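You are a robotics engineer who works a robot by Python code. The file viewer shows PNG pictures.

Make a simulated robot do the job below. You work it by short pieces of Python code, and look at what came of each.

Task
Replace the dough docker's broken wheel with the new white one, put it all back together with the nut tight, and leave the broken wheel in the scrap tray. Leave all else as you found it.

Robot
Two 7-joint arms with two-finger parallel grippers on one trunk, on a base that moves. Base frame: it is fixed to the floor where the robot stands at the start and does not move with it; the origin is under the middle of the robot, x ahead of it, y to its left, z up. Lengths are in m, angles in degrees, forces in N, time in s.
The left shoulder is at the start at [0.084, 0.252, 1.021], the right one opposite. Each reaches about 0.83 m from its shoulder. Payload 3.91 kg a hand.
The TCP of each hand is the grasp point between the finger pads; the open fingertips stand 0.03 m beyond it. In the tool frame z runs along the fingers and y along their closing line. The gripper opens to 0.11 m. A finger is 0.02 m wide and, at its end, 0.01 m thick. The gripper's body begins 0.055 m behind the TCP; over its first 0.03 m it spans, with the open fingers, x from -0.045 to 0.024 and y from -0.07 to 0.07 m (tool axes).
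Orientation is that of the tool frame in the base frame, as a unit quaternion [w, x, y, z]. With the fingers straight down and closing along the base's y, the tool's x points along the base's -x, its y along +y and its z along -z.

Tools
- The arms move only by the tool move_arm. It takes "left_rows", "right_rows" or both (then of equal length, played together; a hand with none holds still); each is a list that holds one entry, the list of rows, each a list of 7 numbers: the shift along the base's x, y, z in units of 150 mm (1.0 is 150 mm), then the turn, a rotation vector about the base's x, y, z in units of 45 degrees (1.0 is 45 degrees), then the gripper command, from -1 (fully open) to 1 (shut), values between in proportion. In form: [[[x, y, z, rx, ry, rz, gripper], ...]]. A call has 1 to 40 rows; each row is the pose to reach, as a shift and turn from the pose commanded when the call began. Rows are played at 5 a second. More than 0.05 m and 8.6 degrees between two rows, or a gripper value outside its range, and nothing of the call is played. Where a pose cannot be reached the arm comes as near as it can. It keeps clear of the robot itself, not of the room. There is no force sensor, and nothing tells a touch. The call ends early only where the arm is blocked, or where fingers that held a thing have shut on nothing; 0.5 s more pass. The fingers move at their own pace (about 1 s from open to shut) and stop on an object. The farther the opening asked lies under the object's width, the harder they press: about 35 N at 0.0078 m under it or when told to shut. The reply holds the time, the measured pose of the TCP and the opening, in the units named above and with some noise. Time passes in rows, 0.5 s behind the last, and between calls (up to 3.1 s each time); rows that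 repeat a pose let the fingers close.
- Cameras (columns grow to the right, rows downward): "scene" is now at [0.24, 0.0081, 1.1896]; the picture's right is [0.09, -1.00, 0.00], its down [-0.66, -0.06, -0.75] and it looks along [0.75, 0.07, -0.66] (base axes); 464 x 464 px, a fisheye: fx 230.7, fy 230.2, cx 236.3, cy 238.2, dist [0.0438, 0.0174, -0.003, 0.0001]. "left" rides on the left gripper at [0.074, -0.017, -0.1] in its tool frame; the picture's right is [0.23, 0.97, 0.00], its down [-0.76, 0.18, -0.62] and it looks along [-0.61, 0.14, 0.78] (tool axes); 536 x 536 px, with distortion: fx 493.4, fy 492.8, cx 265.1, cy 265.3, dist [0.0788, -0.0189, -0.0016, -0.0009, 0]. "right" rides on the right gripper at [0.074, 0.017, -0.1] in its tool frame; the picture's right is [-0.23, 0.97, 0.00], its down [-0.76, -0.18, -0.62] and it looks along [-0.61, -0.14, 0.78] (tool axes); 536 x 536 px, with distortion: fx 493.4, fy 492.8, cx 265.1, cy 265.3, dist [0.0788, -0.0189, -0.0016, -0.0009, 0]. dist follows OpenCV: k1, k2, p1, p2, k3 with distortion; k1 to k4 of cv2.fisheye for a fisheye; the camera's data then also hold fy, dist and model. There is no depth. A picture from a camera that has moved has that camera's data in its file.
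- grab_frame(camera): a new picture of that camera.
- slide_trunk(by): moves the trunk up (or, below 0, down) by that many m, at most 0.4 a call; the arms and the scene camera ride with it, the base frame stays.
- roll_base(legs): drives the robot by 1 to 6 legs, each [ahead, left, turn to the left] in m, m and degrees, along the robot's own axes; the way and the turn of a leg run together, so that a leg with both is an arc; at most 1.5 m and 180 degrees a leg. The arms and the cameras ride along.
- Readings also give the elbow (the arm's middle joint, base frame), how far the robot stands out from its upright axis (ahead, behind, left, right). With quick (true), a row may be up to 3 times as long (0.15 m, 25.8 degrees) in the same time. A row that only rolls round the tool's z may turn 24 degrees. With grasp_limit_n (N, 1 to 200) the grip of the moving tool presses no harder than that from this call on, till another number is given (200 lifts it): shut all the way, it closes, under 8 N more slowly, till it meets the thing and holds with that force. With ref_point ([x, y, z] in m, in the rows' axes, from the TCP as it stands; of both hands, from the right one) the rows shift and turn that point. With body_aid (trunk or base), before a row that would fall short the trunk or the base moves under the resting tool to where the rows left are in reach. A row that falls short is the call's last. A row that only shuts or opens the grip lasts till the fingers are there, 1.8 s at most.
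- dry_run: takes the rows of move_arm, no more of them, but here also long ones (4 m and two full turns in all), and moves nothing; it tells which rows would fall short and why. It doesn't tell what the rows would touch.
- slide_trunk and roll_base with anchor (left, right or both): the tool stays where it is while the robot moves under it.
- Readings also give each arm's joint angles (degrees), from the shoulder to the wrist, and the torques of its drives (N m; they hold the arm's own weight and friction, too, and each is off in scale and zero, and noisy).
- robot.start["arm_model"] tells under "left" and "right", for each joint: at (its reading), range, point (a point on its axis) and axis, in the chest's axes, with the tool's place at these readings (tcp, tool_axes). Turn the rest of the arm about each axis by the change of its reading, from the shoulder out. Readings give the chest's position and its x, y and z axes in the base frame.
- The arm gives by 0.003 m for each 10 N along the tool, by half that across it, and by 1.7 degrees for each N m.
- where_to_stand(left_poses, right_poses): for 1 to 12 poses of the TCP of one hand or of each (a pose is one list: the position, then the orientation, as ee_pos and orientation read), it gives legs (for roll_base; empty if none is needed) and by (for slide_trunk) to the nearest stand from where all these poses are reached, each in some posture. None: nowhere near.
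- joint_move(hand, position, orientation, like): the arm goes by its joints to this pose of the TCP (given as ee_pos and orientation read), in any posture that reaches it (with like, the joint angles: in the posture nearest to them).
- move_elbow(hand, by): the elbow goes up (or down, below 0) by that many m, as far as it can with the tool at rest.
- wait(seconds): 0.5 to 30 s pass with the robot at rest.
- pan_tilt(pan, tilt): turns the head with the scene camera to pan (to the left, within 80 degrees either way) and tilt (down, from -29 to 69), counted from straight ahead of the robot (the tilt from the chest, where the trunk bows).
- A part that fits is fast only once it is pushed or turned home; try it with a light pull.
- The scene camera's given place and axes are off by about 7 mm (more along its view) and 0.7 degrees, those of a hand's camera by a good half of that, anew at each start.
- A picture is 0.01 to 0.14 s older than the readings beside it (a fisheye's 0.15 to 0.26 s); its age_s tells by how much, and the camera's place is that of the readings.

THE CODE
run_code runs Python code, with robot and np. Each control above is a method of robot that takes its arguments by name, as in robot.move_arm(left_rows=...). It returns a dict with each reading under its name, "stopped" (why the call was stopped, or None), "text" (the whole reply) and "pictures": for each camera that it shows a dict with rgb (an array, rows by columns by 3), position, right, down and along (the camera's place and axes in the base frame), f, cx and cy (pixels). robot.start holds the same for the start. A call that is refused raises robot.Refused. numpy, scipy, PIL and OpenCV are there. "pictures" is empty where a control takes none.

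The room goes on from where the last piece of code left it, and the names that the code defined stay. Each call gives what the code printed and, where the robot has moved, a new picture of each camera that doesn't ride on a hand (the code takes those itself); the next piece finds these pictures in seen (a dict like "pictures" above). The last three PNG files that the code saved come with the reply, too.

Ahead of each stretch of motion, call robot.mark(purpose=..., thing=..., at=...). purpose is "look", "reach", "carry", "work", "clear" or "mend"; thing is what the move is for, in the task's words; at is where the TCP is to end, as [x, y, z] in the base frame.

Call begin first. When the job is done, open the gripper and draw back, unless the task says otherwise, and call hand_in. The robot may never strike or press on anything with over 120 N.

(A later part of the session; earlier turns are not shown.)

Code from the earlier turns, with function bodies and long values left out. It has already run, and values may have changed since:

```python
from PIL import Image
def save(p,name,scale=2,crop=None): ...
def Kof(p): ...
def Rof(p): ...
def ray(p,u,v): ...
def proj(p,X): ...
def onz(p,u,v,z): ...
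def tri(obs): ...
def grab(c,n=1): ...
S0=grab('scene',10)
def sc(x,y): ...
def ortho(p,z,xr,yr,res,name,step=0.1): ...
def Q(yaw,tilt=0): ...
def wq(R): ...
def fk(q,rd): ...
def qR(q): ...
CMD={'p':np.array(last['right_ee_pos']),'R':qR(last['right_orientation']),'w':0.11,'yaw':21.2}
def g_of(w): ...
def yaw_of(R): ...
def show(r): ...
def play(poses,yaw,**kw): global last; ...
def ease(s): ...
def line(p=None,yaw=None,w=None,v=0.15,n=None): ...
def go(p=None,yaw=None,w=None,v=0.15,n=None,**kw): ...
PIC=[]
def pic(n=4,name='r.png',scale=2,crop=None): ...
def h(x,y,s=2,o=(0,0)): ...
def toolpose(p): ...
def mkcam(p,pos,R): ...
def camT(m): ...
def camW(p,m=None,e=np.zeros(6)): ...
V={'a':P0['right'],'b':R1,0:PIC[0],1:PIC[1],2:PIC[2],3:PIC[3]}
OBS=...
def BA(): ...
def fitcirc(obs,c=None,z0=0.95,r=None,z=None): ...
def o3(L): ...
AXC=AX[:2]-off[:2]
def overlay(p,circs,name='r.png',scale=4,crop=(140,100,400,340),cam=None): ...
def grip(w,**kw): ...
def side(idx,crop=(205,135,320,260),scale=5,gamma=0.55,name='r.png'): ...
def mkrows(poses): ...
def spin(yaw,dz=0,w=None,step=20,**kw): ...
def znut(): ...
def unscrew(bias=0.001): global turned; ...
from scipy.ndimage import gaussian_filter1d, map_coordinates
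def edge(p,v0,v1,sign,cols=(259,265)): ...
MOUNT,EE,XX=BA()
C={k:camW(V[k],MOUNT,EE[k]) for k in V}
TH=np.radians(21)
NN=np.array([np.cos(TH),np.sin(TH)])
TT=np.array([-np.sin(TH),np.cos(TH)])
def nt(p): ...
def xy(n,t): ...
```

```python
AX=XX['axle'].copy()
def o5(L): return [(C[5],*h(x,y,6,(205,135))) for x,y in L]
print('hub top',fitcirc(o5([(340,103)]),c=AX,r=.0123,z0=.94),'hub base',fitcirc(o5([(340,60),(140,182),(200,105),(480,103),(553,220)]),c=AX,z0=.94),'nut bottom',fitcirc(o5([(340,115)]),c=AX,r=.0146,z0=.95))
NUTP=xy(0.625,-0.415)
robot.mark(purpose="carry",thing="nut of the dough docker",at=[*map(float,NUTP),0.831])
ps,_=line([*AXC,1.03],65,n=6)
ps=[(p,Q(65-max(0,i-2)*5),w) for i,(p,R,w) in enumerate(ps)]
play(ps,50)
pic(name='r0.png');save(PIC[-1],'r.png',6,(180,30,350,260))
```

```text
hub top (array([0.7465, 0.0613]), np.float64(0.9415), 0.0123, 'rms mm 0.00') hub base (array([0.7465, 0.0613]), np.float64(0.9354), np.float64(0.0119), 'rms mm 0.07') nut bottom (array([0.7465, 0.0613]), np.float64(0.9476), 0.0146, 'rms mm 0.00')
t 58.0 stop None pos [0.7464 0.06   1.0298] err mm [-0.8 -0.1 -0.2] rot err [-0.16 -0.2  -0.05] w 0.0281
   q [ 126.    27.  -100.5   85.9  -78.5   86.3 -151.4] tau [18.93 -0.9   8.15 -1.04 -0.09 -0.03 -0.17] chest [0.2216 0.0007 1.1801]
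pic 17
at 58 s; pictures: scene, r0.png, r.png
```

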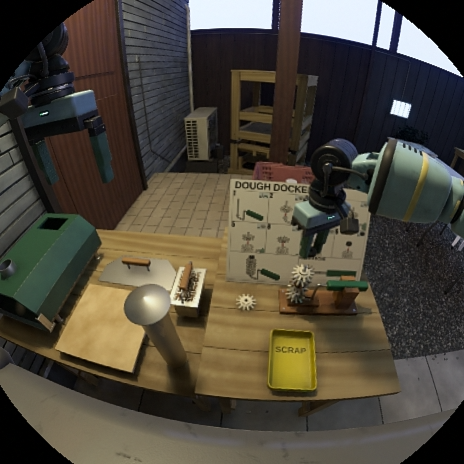

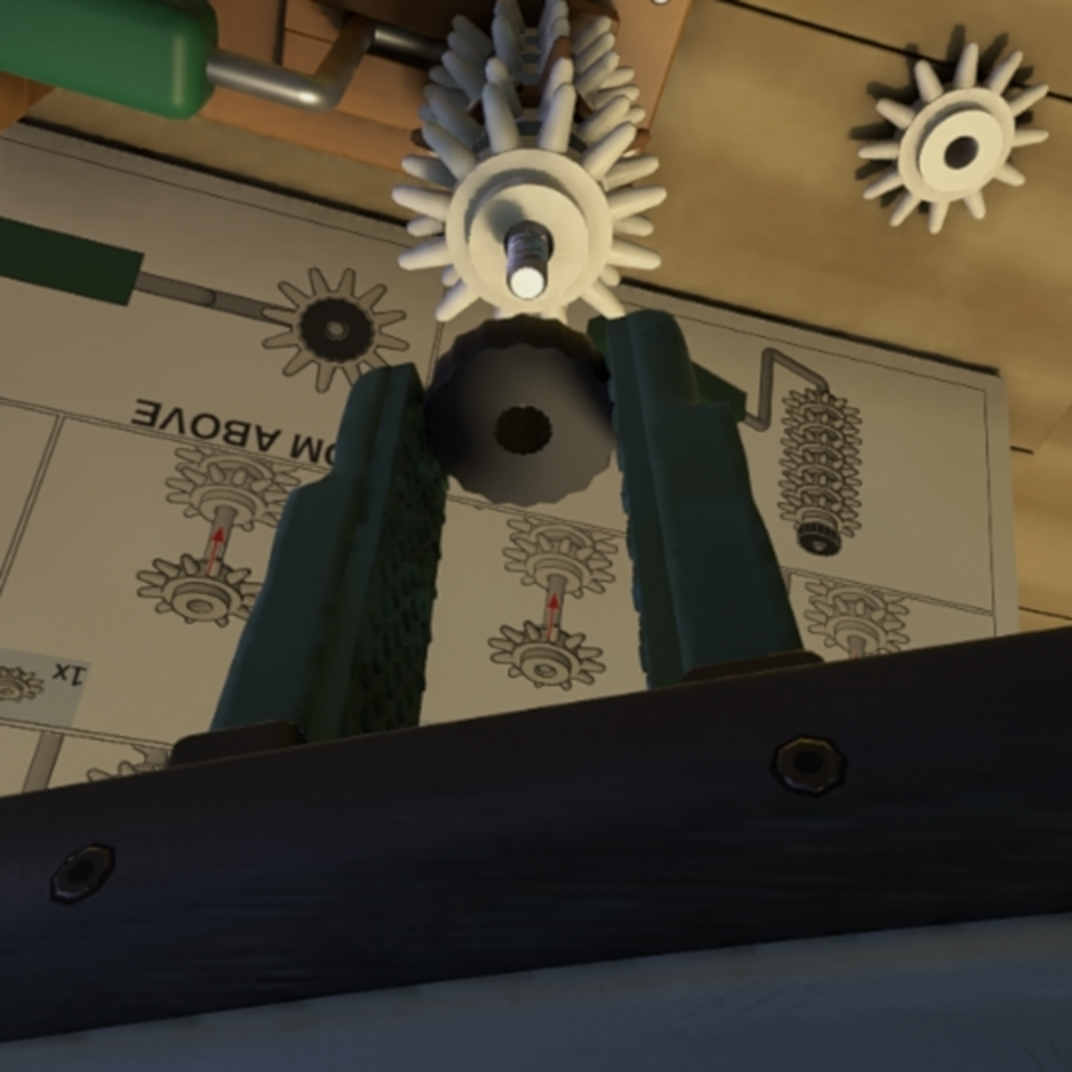

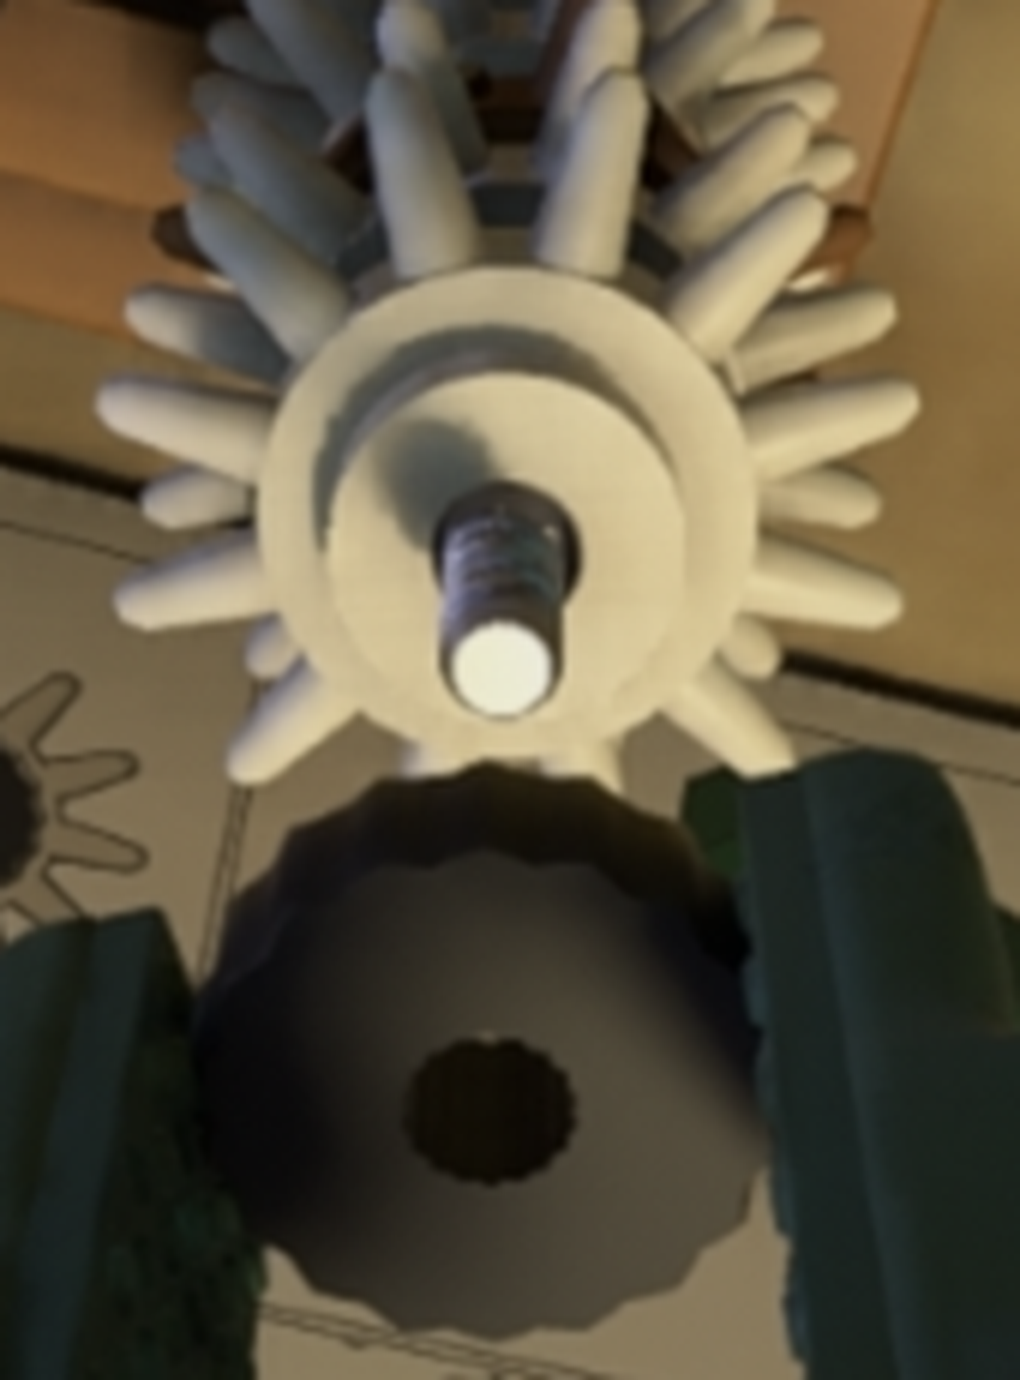

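```python
def cr(p,c,s,rot=180,g=.6):
    a=(255*(p['rgb']/255.)**g).astype(np.uint8)
    return np.array(Image.fromarray(a).crop((c[0]-s,c[1]-s,c[0]+s,c[1]+s)).resize((500,500),Image.LANCZOS).rotate(rot))
Image.fromarray(np.hstack([cr(PIC[1],(200,325),25),cr(PIC[17],(409,262),25),cr(S0,(230,175),14,0)])).save('r.png')
```

```text
at 58 s; pictures: r.png
```

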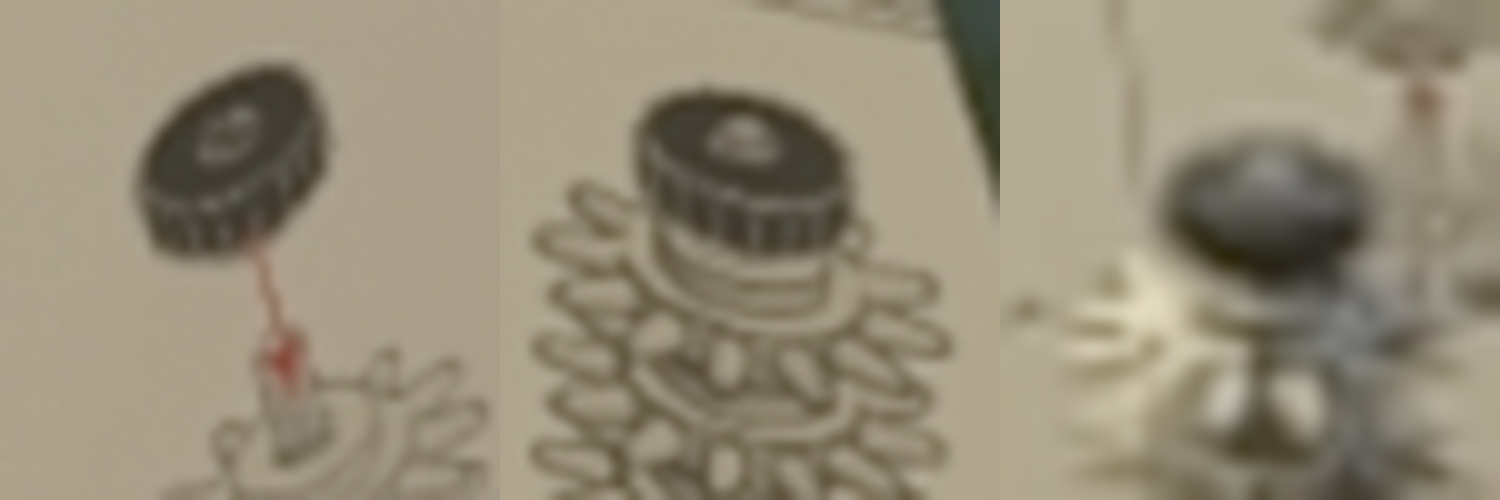

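```python
def curve(pts,yaw=None,w=None,v=0.2,blend=0.04,yr=(0.1,0.85),wr=(0.0,0.5),nmin=3):
    """polyline with rounded corners, eased in time; yaw and opening change on the way"""
    P=[CMD['p']]+[np.array(p,float) for p in pts];D=[P[0]]
    for i in range(1,len(P)-1):
        a,b,c=P[i-1],P[i],P[i+1];la,lc=np.linalg.norm(a-b),np.linalg.norm(c-b)
        s=b+(a-b)/la*min(blend,la*.5);e=b+(c-b)/lc*min(blend,lc*.5)
        D+=[(1-t)**2*s+2*t*(1-t)*b+t*t*e for t in np.linspace(0,1,12)]
    D=np.array(D+[P[-1]]);S=np.r_[0,np.cumsum(np.linalg.norm(np.diff(D,axis=0),axis=1))]
    yaw=CMD['yaw'] if yaw is None else yaw;w=CMD['w'] if w is None else w
    n=int(max(nmin,np.ceil(1.5*S[-1]/(v*.2)),np.ceil(abs(yaw-CMD['yaw'])/8.3/(yr[1]-yr[0]))))
    out=[]
    for t in np.arange(1,n+1)/n:
        s=ease(t)*S[-1];p=np.array([np.interp(s,S,D[:,k]) for k in range(3)])
        a=np.clip((t-yr[0])/(yr[1]-yr[0]),0,1)
        out.append((p,Q(CMD['yaw']+(yaw-CMD['yaw'])*a),w if t>wr[0] else CMD['w']))
    return out,yaw
def travel(pts,yaw=None,w=None,kw={},**k):
    ps,y=curve(pts,yaw,w,**k)
    t=robot.dry_run(right_rows=[mkrows(ps)])['text']
    if 'every row is in reach' not in t: print(t);raise RuntimeError('reach')
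    r=play(ps,y,**kw)
    if r['stopped']: raise RuntimeError('stopped')
    return r
NUTP=xy(0.61,-0.425)
robot.mark(purpose="carry",thing="nut of the dough docker",at=[*map(float,NUTP),0.833])
travel([[*xy(0.64,-0.33),1.01],[*NUTP,0.92],[*NUTP,0.838]],21)
pic(name='r0.png')
go([*NUTP,0.833],n=3)
pic(name='r1.png');
```

```text
t 61.2 stop None pos [ 0.7212 -0.1773  0.8374] err mm [-0.6  0.9 -0.6] rot err [-0.23 -0.04 -0.02] w 0.0281
   q [ 112.9   62.6 -115.2  109.2  -99.2   66.3 -131.3] tau [12.98 -0.87  7.75  0.37  0.12  0.02 -0.21] chest [0.2216 0.0007 1.1798]
pic 18
t 62.0 stop None pos [ 0.7194 -0.1785  0.8335] err mm [-2.4 -0.3  0.5] rot err [-0.23 -0.04 -0.02] w 0.0281
   q [ 112.4   62.4 -115.3  108.8  -99.5   65.8 -131.3] tau [11.75 -1.39  7.38  0.16 -0.09 -0.07 -0.2 ] chest [0.2215 0.0007 1.1799]
pic 19
at 62 s; pictures: scene, r0.png, r1.png
```

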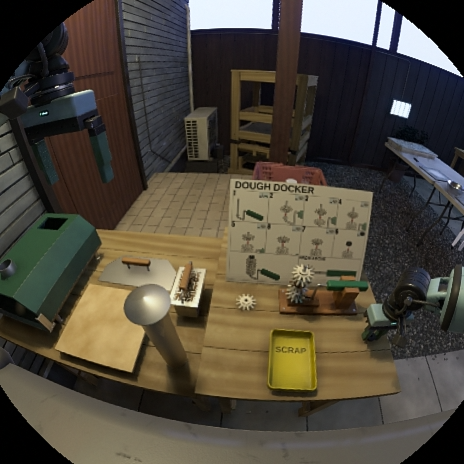

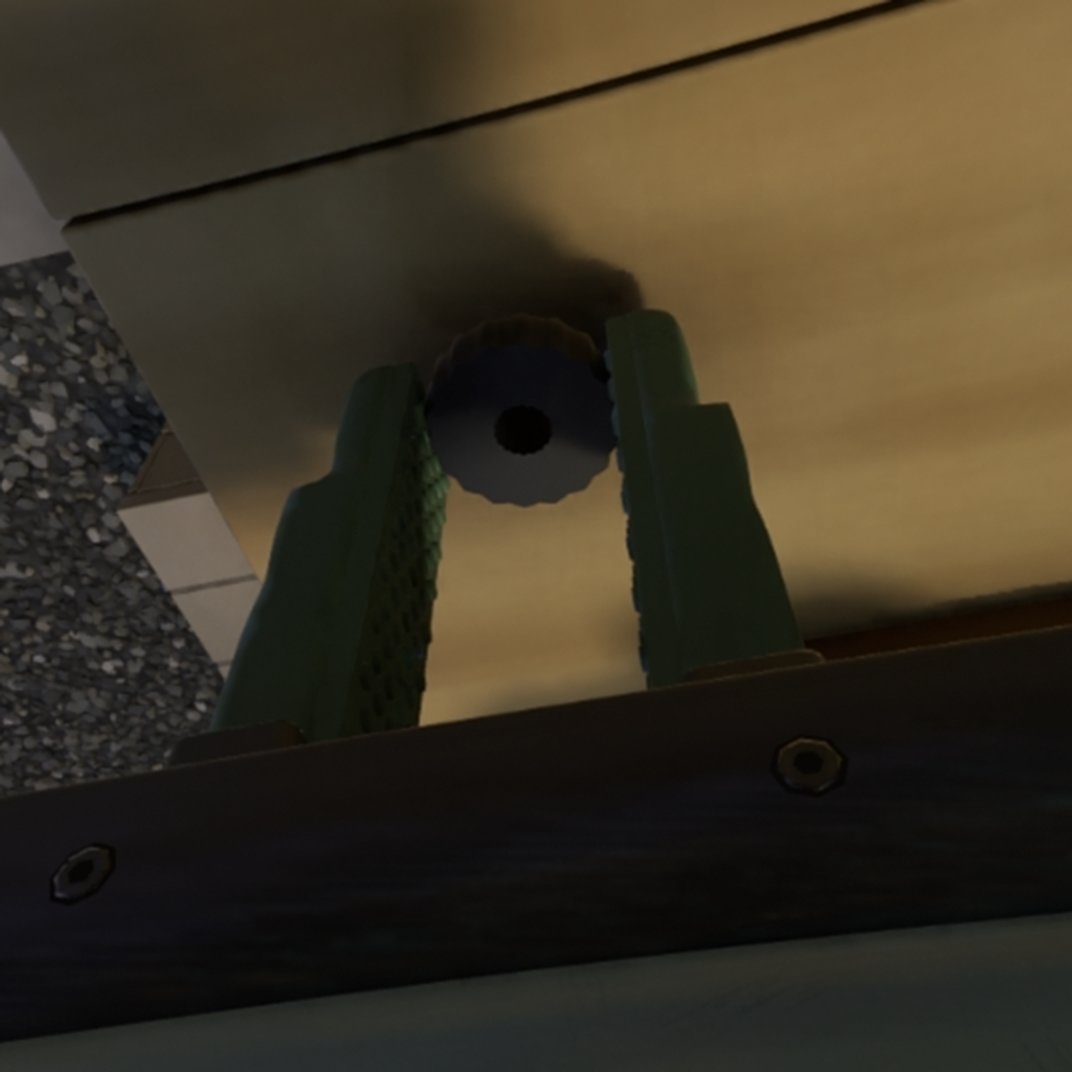

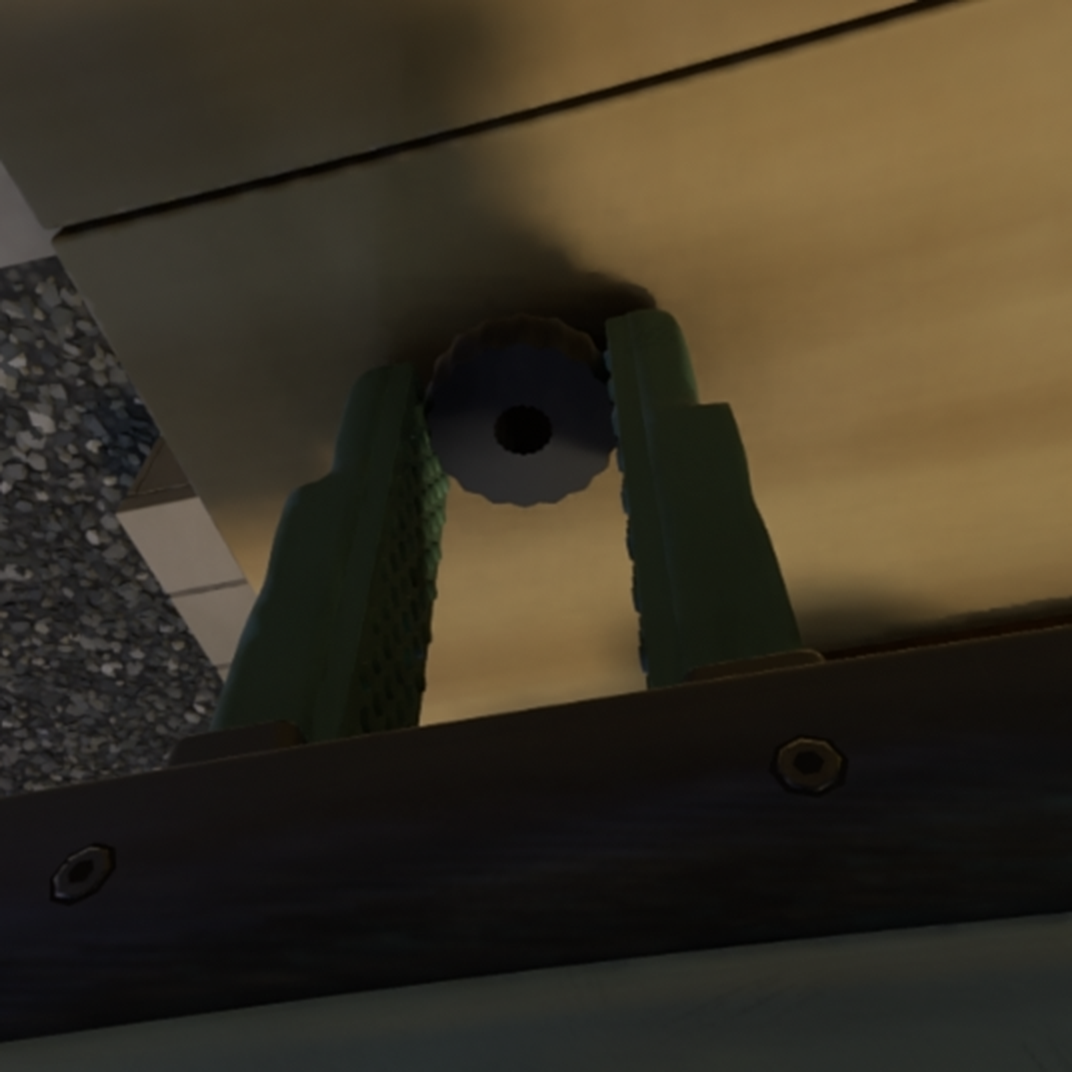

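```python
def seam(p):
    out=[]
    for u in (60,150,250,350,440):
        g=p['rgb'][:125,u-1:u+2].astype(float).mean((1,2));d=gaussian_filter1d(g,1.5,order=2);i=np.argmax(d[2:-2])+2
        v=i+.5*(d[i-1]-d[i+1])/(d[i-1]-2*d[i]+d[i+1])
        out.append(round(v,2))
    return out
go([*NUTP,0.831],n=2)
pic(name='r1.png');
for i in (18,19,20): print(seam(PIC[i]),edge(PIC[i],285,312,-1,(500,510)),edge(PIC[i],248,262,1))
```

```text
t 62.6 stop None pos [ 0.7194 -0.1785  0.8335] err mm [-2.4 -0.3  2.5] rot err [-0.23 -0.04 -0.02] w 0.0281
   q [ 112.3   62.4 -115.2  108.7  -99.5   65.8 -131.3] tau [10.06 -1.9   6.41  0.1  -0.07 -0.31 -0.2 ] chest [0.2206 0.0001 1.178 ]
pic 20
[np.float64(104.38), np.float64(82.06), np.float64(56.08), np.float64(28.77), np.float64(3.38)] 294.9836536961984 252.94204641190166
[np.float64(108.11), np.float64(85.81), np.float64(59.99), np.float64(32.81), np.float64(7.33)] 302.904949778128 252.9594884167814
[np.float64(108.11), np.float64(85.88), np.float64(59.97), np.float64(32.85), np.float64(7.36)] 302.59204937200764 252.96354275350507
at 63 s; pictures: scene, r1.png
```

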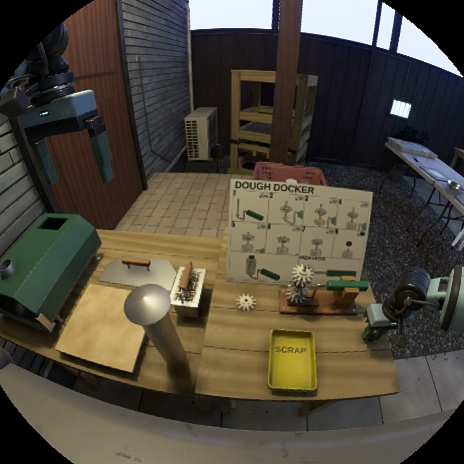

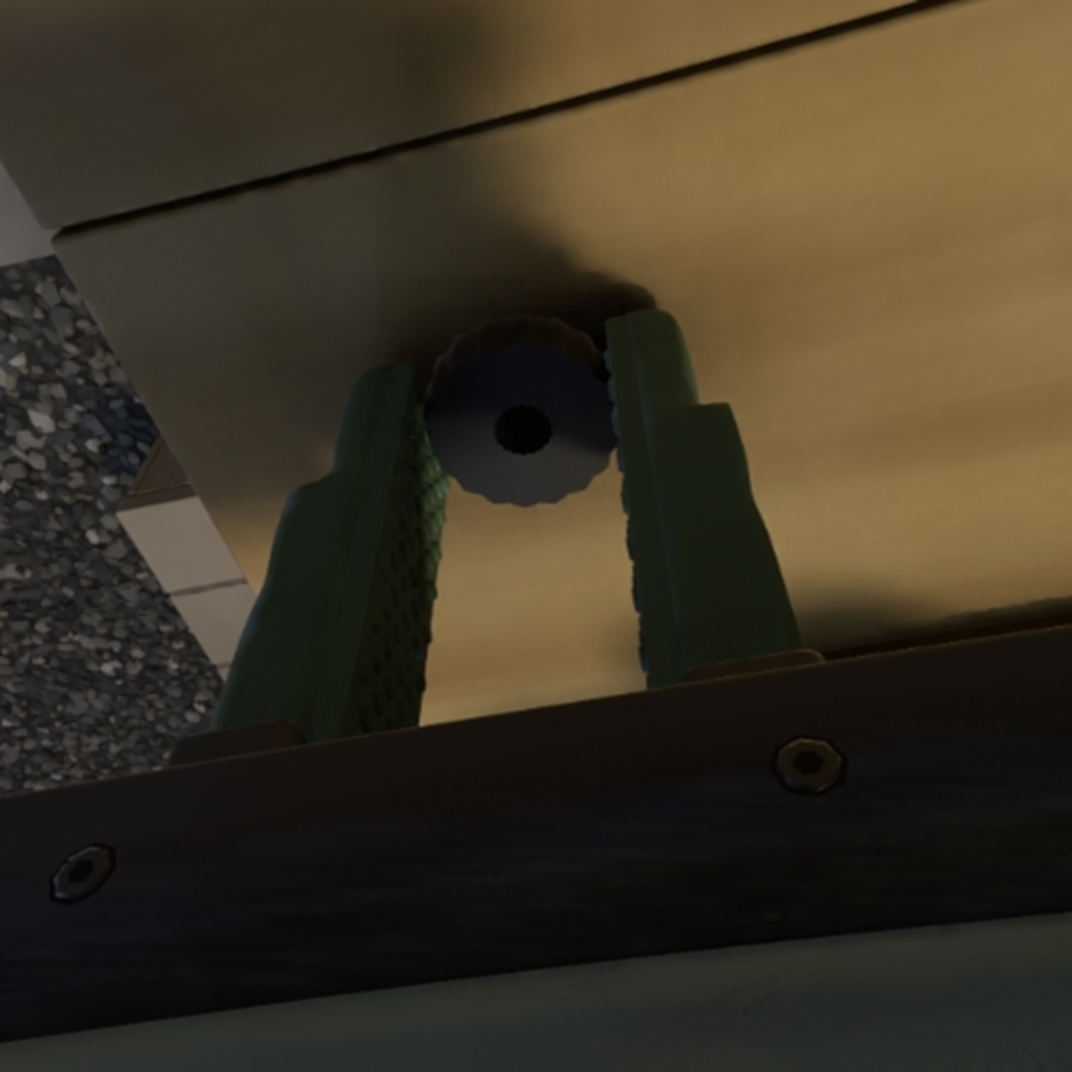

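```python
NUTZ=0.8335
robot.mark(purpose="clear",thing="nut of the dough docker",at=[*map(float,NUTP),0.831])
grip(0.044)
pic(name='r0.png')
robot.mark(purpose="reach",thing="top wheel of the dough docker",at=[*map(float,AXC),0.9668])
travel([[*NUTP,0.93],[*xy(0.65,-0.31),1.015],[*AXC,1.015],[*AXC,0.9668]],21,blend=0.03)
p=pic(name='r1.png')
overlay(p,[([0,0,.9673-.9415],.012),([0,0,.9673-.9587],.0033),([0,0,.9673-.9357],.0169)])
```

```text
t 63.2 stop None pos [ 0.722  -0.1785  0.8301] err mm [ 0.2 -0.3 -0.9] rot err [0.18 0.27 0.09] w 0.0446
   q [ 112.    62.5 -115.2  108.4  -99.3   65.2 -131.8] tau [12.36 -1.33  7.71  0.57  0.01 -0.05 -0.15] chest [ 0.2208 -0.      1.1783]
pic 21
t 66.5 stop None pos [0.7463 0.0604 0.966 ] err mm [-0.9  0.3 -0.8] rot err [0.16 0.38 0.09] w 0.0446
   q [ 121.4   26.8 -104.2   86.4  -81.8   79.9 -121.8] tau [19.58 -0.62  8.46 -0.78  0.   -0.03 -0.17] chest [0.221  0.0002 1.1778]
pic 22
at 67 s; pictures: scene, r0.png, r1.png, r.png
```

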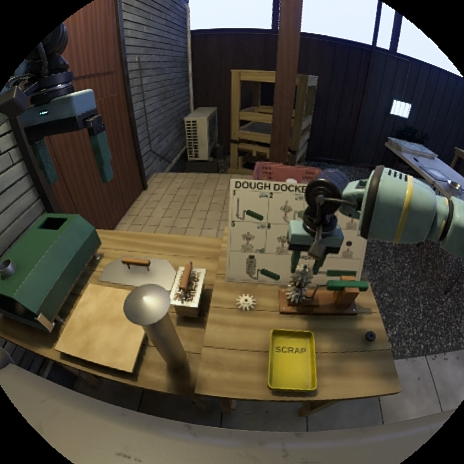

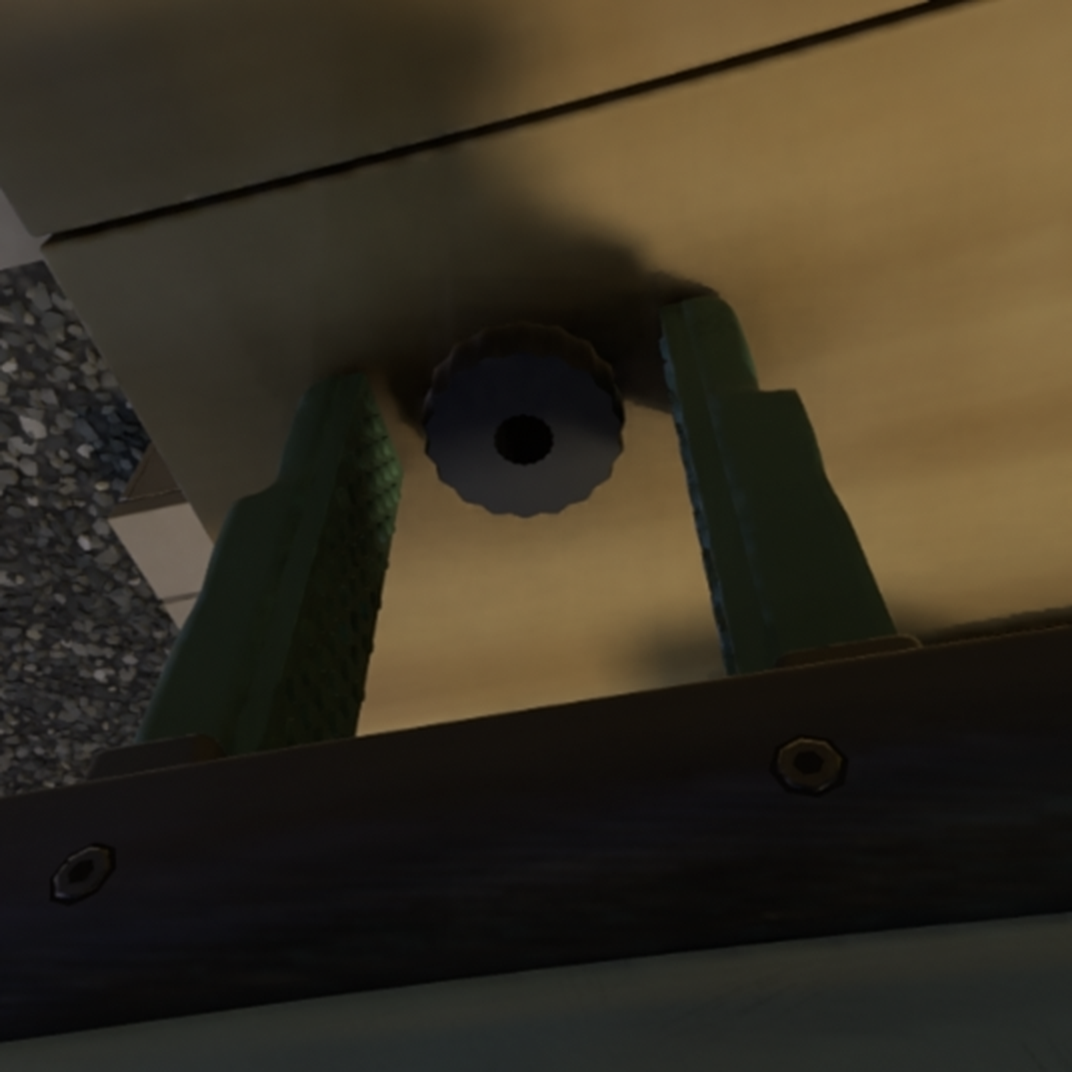

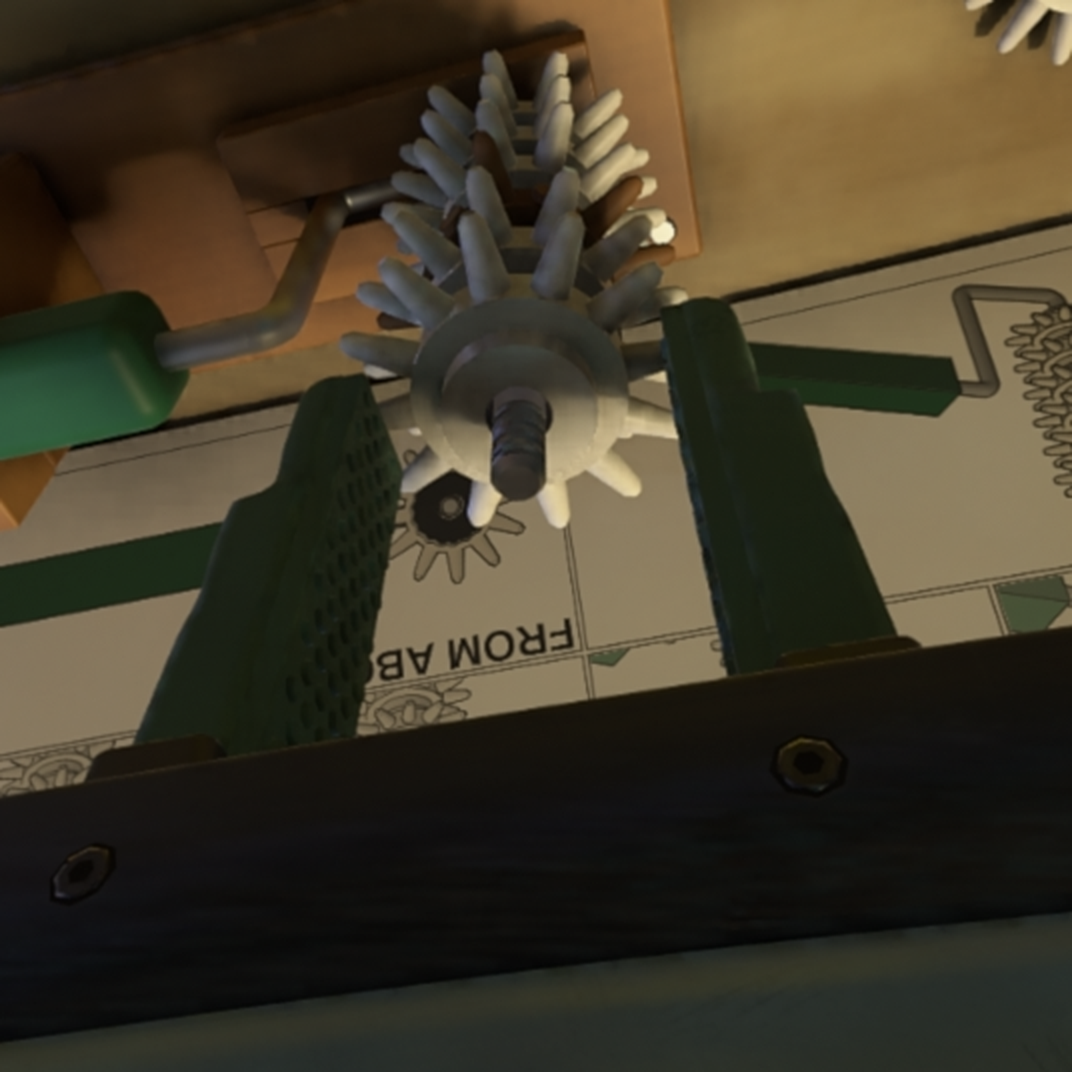

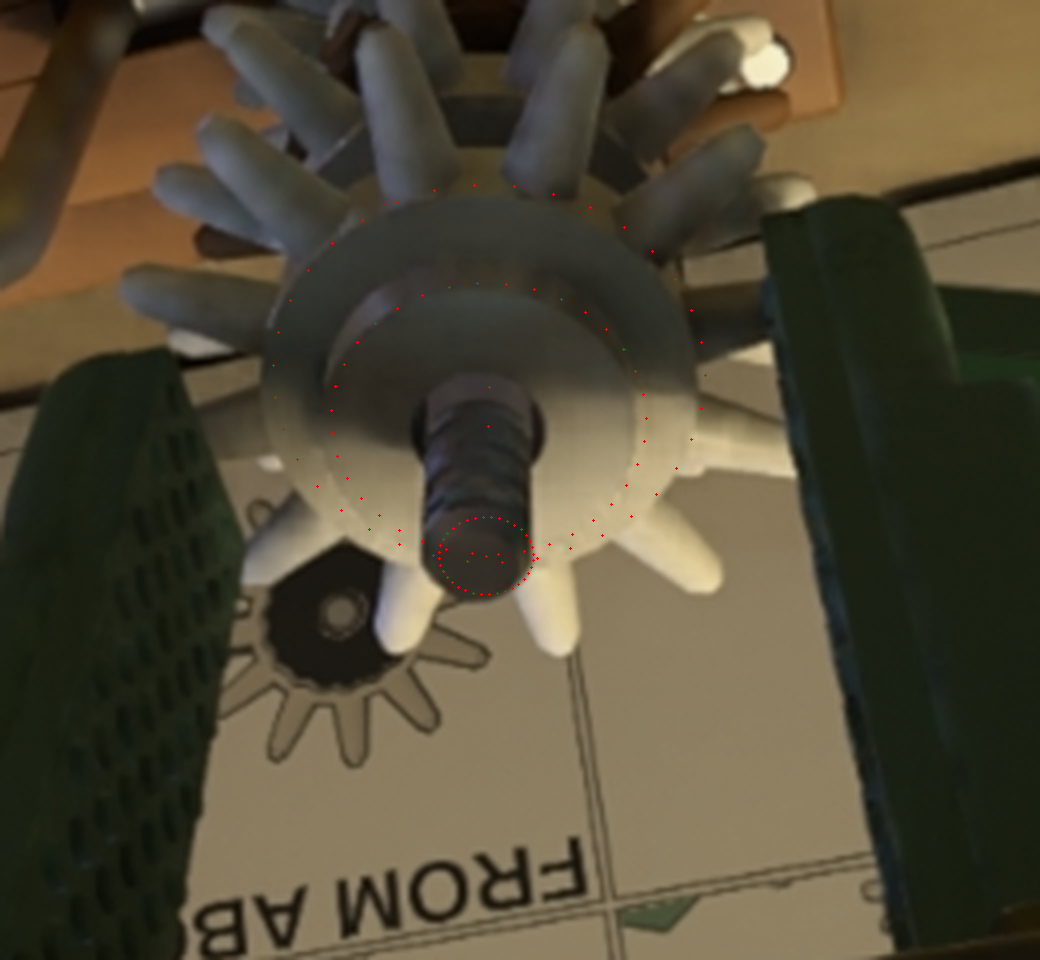

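```python
grip(0.0,grasp_limit_n=25)
p=pic(name='r1.png')
```

```text
t 67.7 stop None pos [0.7461 0.0603 0.9665] err mm [-1.1  0.2 -0.3] rot err [0.18 0.27 0.09] w 0.0328
   q [ 121.4   26.8 -104.2   86.5  -81.9   79.9 -121.7] tau [18.28 -1.15  7.79 -0.8   0.06  0.04 -0.17] chest [0.2209 0.0001 1.1778]
pic 23
at 68 s; pictures: scene, r1.png
```

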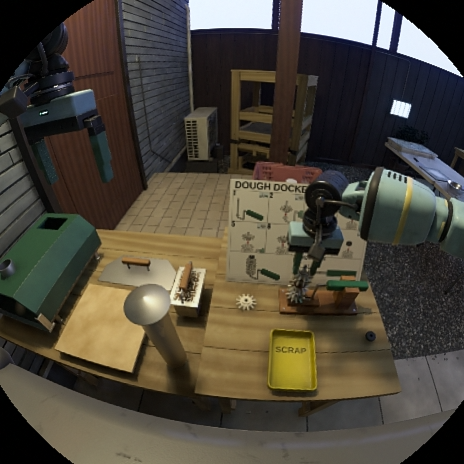

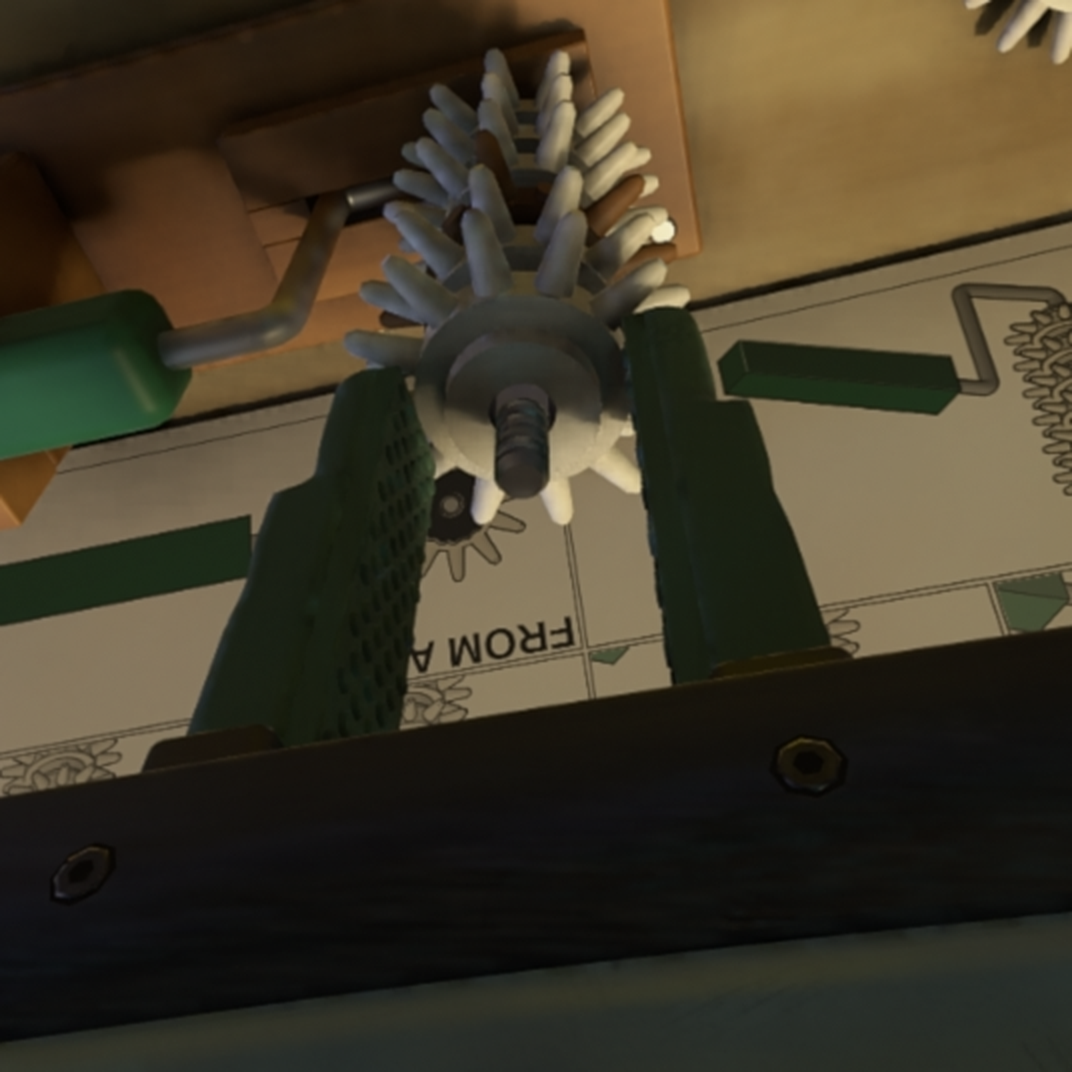

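```python
robot.mark(purpose="mend",thing="top wheel of the dough docker",at=[*map(float,AXC),0.9684])
grip(0.038)
go([*AXC,0.9684],n=2)
grip(0.0)
p=pic(name='r1.png')
```

```text
t 68.5 stop None pos [0.7459 0.0601 0.9662] err mm [-1.3  0.  -0.6] rot err [0.18 0.27 0.09] w 0.0394
   q [ 121.4   26.8 -104.2   86.6  -81.9   79.9 -121.7] tau [18.53 -0.99  8.25 -1.15 -0.01  0.02 -0.21] chest [0.221  0.0002 1.1778]
t 69.0 stop None pos [0.7469 0.0606 0.9671] err mm [-0.3  0.5 -1.3] rot err [0.18 0.27 0.09] w 0.0394
   q [ 121.5   26.9 -104.2   86.6  -81.9   80.  -121.7] tau [19.7  -0.71  8.76 -1.05  0.07  0.1  -0.2 ] chest [0.2211 0.0002 1.1778]
t 70.4 stop None pos [0.7462 0.0605 0.9684] err mm [-1.   0.4  0. ] rot err [0.18 0.27 0.09] w 0.0228
   q [ 121.6   26.9 -104.1   86.6  -81.8   80.1 -121.7] tau [19.58 -1.12  8.57 -1.24  0.05  0.06 -0.19] chest [0.2211 0.0002 1.1778]
pic 24
at 70 s; pictures: scene, r1.png
```

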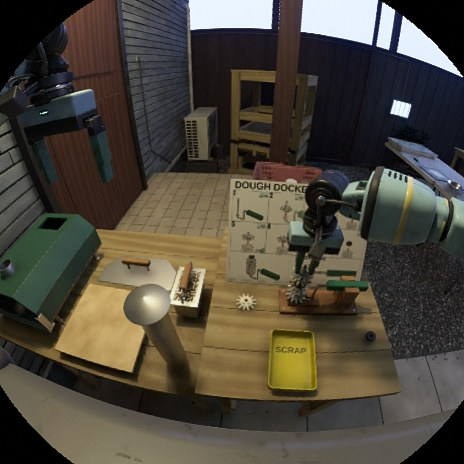

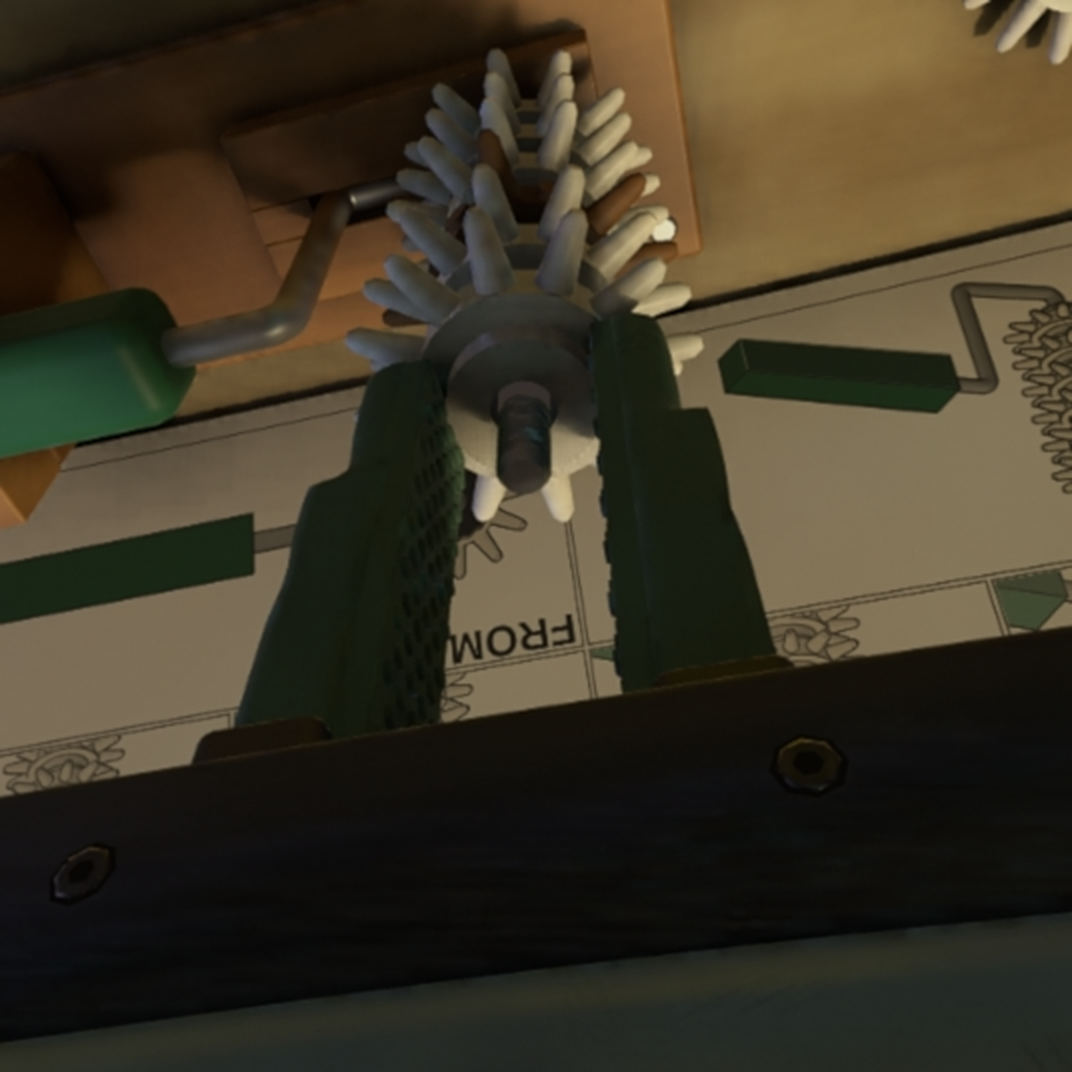

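```python
ZG1=0.9684
W1P=xy(0.535,-0.37);W2P=xy(0.615,-0.335)
robot.mark(purpose="carry",thing="top wheel of the dough docker",at=[*map(float,W1P),0.843])
go([*AXC,1.014],v=0.05)
p=pic(name='r1.png');REF_HOVER=p
```

```text
t 72.3 stop None pos [0.7471 0.0603 1.0139] err mm [-0.1  0.2 -0.1] rot err [0.18 0.27 0.09] w 0.0228
   q [ 125.8   26.9 -102.6   86.2  -78.2   83.8 -122.5] tau [19.94 -1.03  8.9  -1.11 -0.07  0.12 -0.14] chest [0.2211 0.0002 1.1776]
pic 25
at 72 s; pictures: scene, r1.png
```

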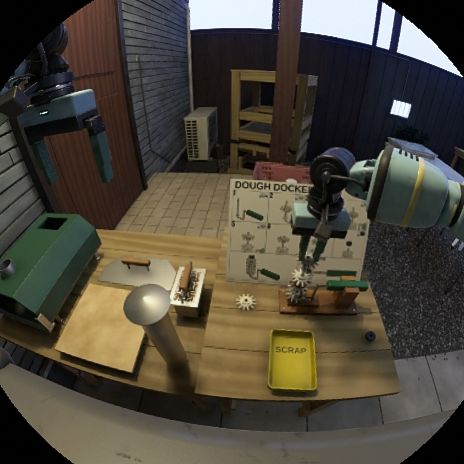

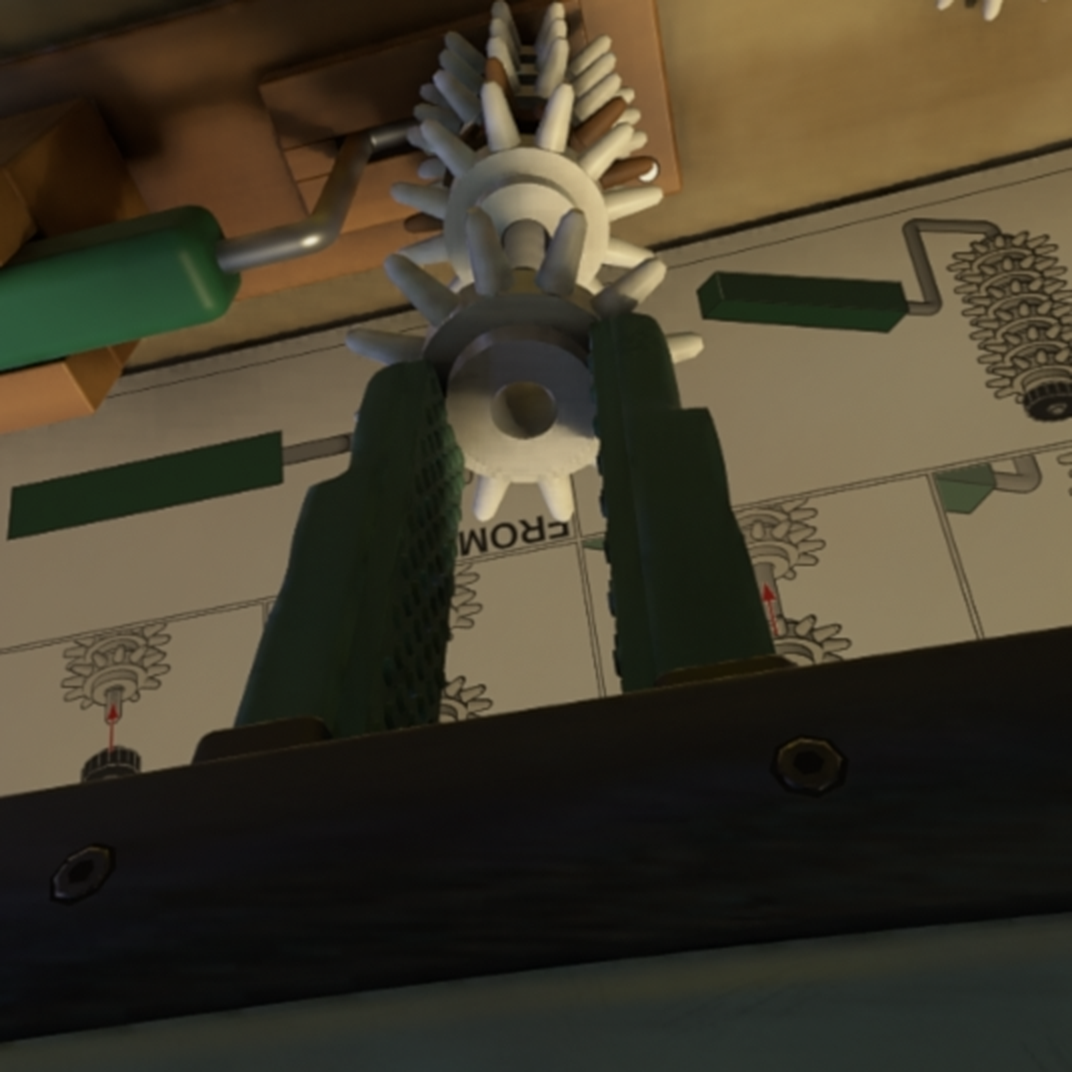

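```python
travel([[*xy(0.69,-0.23),1.03],[*W1P,0.93],[*W1P,0.8425]],21)
p=pic(name='r1.png')
```

```text
t 75.1 stop None pos [ 0.6327 -0.1519  0.843 ] err mm [0.6 1.8 0.5] rot err [0.18 0.27 0.09] w 0.0228
   q [ 113.1   63.7 -117.7  126.7 -107.4   67.9 -113.4] tau [ 9.84 -0.73  6.09  1.72 -0.03 -0.18 -0.12] chest [0.2208 0.0006 1.1792]
pic 26
at 75 s; pictures: scene, r1.png
```

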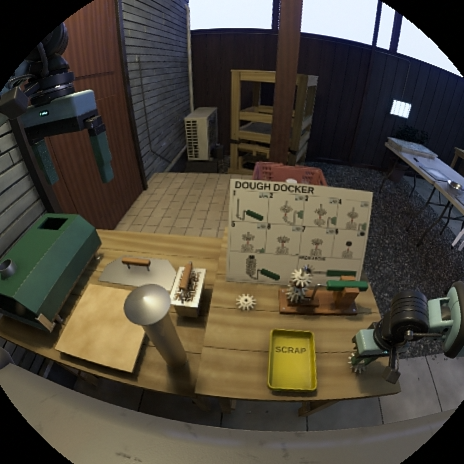

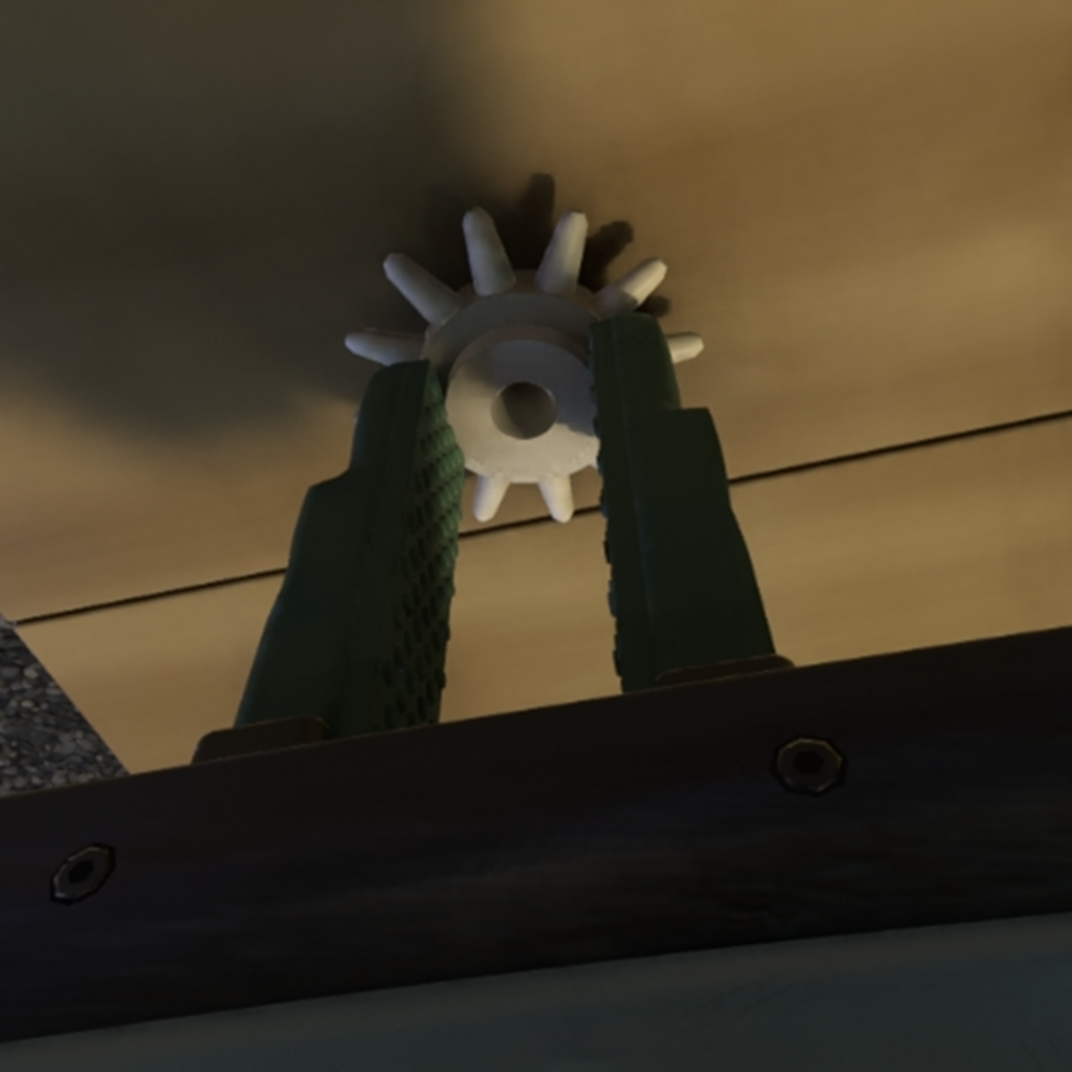

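```python
robot.mark(purpose="clear",thing="top wheel of the dough docker",at=[*map(float,W1P),0.8425])
grip(0.042)
p=pic(name=None);side([26,27],scale=5,crop=(195,125,330,265))
for pi,tips in [(22,[(468,212),(477,168),(481,131),(484,103),(488,76),(491,51)]),(22,[(573,214),(569,170),(563,104),(562,77),(558,53)]),(25,[(491,84),(494,58),(497,38),(498,19),(499,2)])]:
    cw=camW(PIC[pi]);print([fitcirc([(cw,*h(*t))],c=AX,r=.0287,z0=.97)[1] for t in tips])
for pi,b in [(17,(529.5,243)),(25,(526,241))]:
    o,d=ray(camW(PIC[pi]),*h(*b));s=(AX[:2]-o[:2])@d[:2]/(d[:2]@d[:2]);print(o+s*d)
side([17,25],scale=5,crop=(195,40,335,170),name='r2.png',gamma=1)
```

```text
t 75.6 stop None pos [ 0.6323 -0.1537  0.8423] err mm [ 0.2 -0.  -0.2] rot err [0.07 0.25 0.09] w 0.0419
   q [ 113.    63.7 -117.8  126.7 -107.6   67.8 -113.3] tau [11.27 -0.64  7.33  2.05  0.01 -0.01 -0.19] chest [0.2211 0.0006 1.179 ]
pic 27
[np.float64(0.9319), np.float64(0.914), np.float64(0.72), np.float64(0.6877), np.float64(0.6507), np.float64(0.6117)]
[np.float64(0.9331), np.float64(0.915), np.float64(0.6818), np.float64(0.6459), np.float64(0.6064)]
[np.float64(0.7114), np.float64(0.673), np.float64(0.6385), np.float64(0.6035), np.float64(0.5684)]
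[0.7469 0.0607 0.9411]
[0.7465 0.0617 0.9238]
at 76 s; pictures: scene, r.png, r2.png
```

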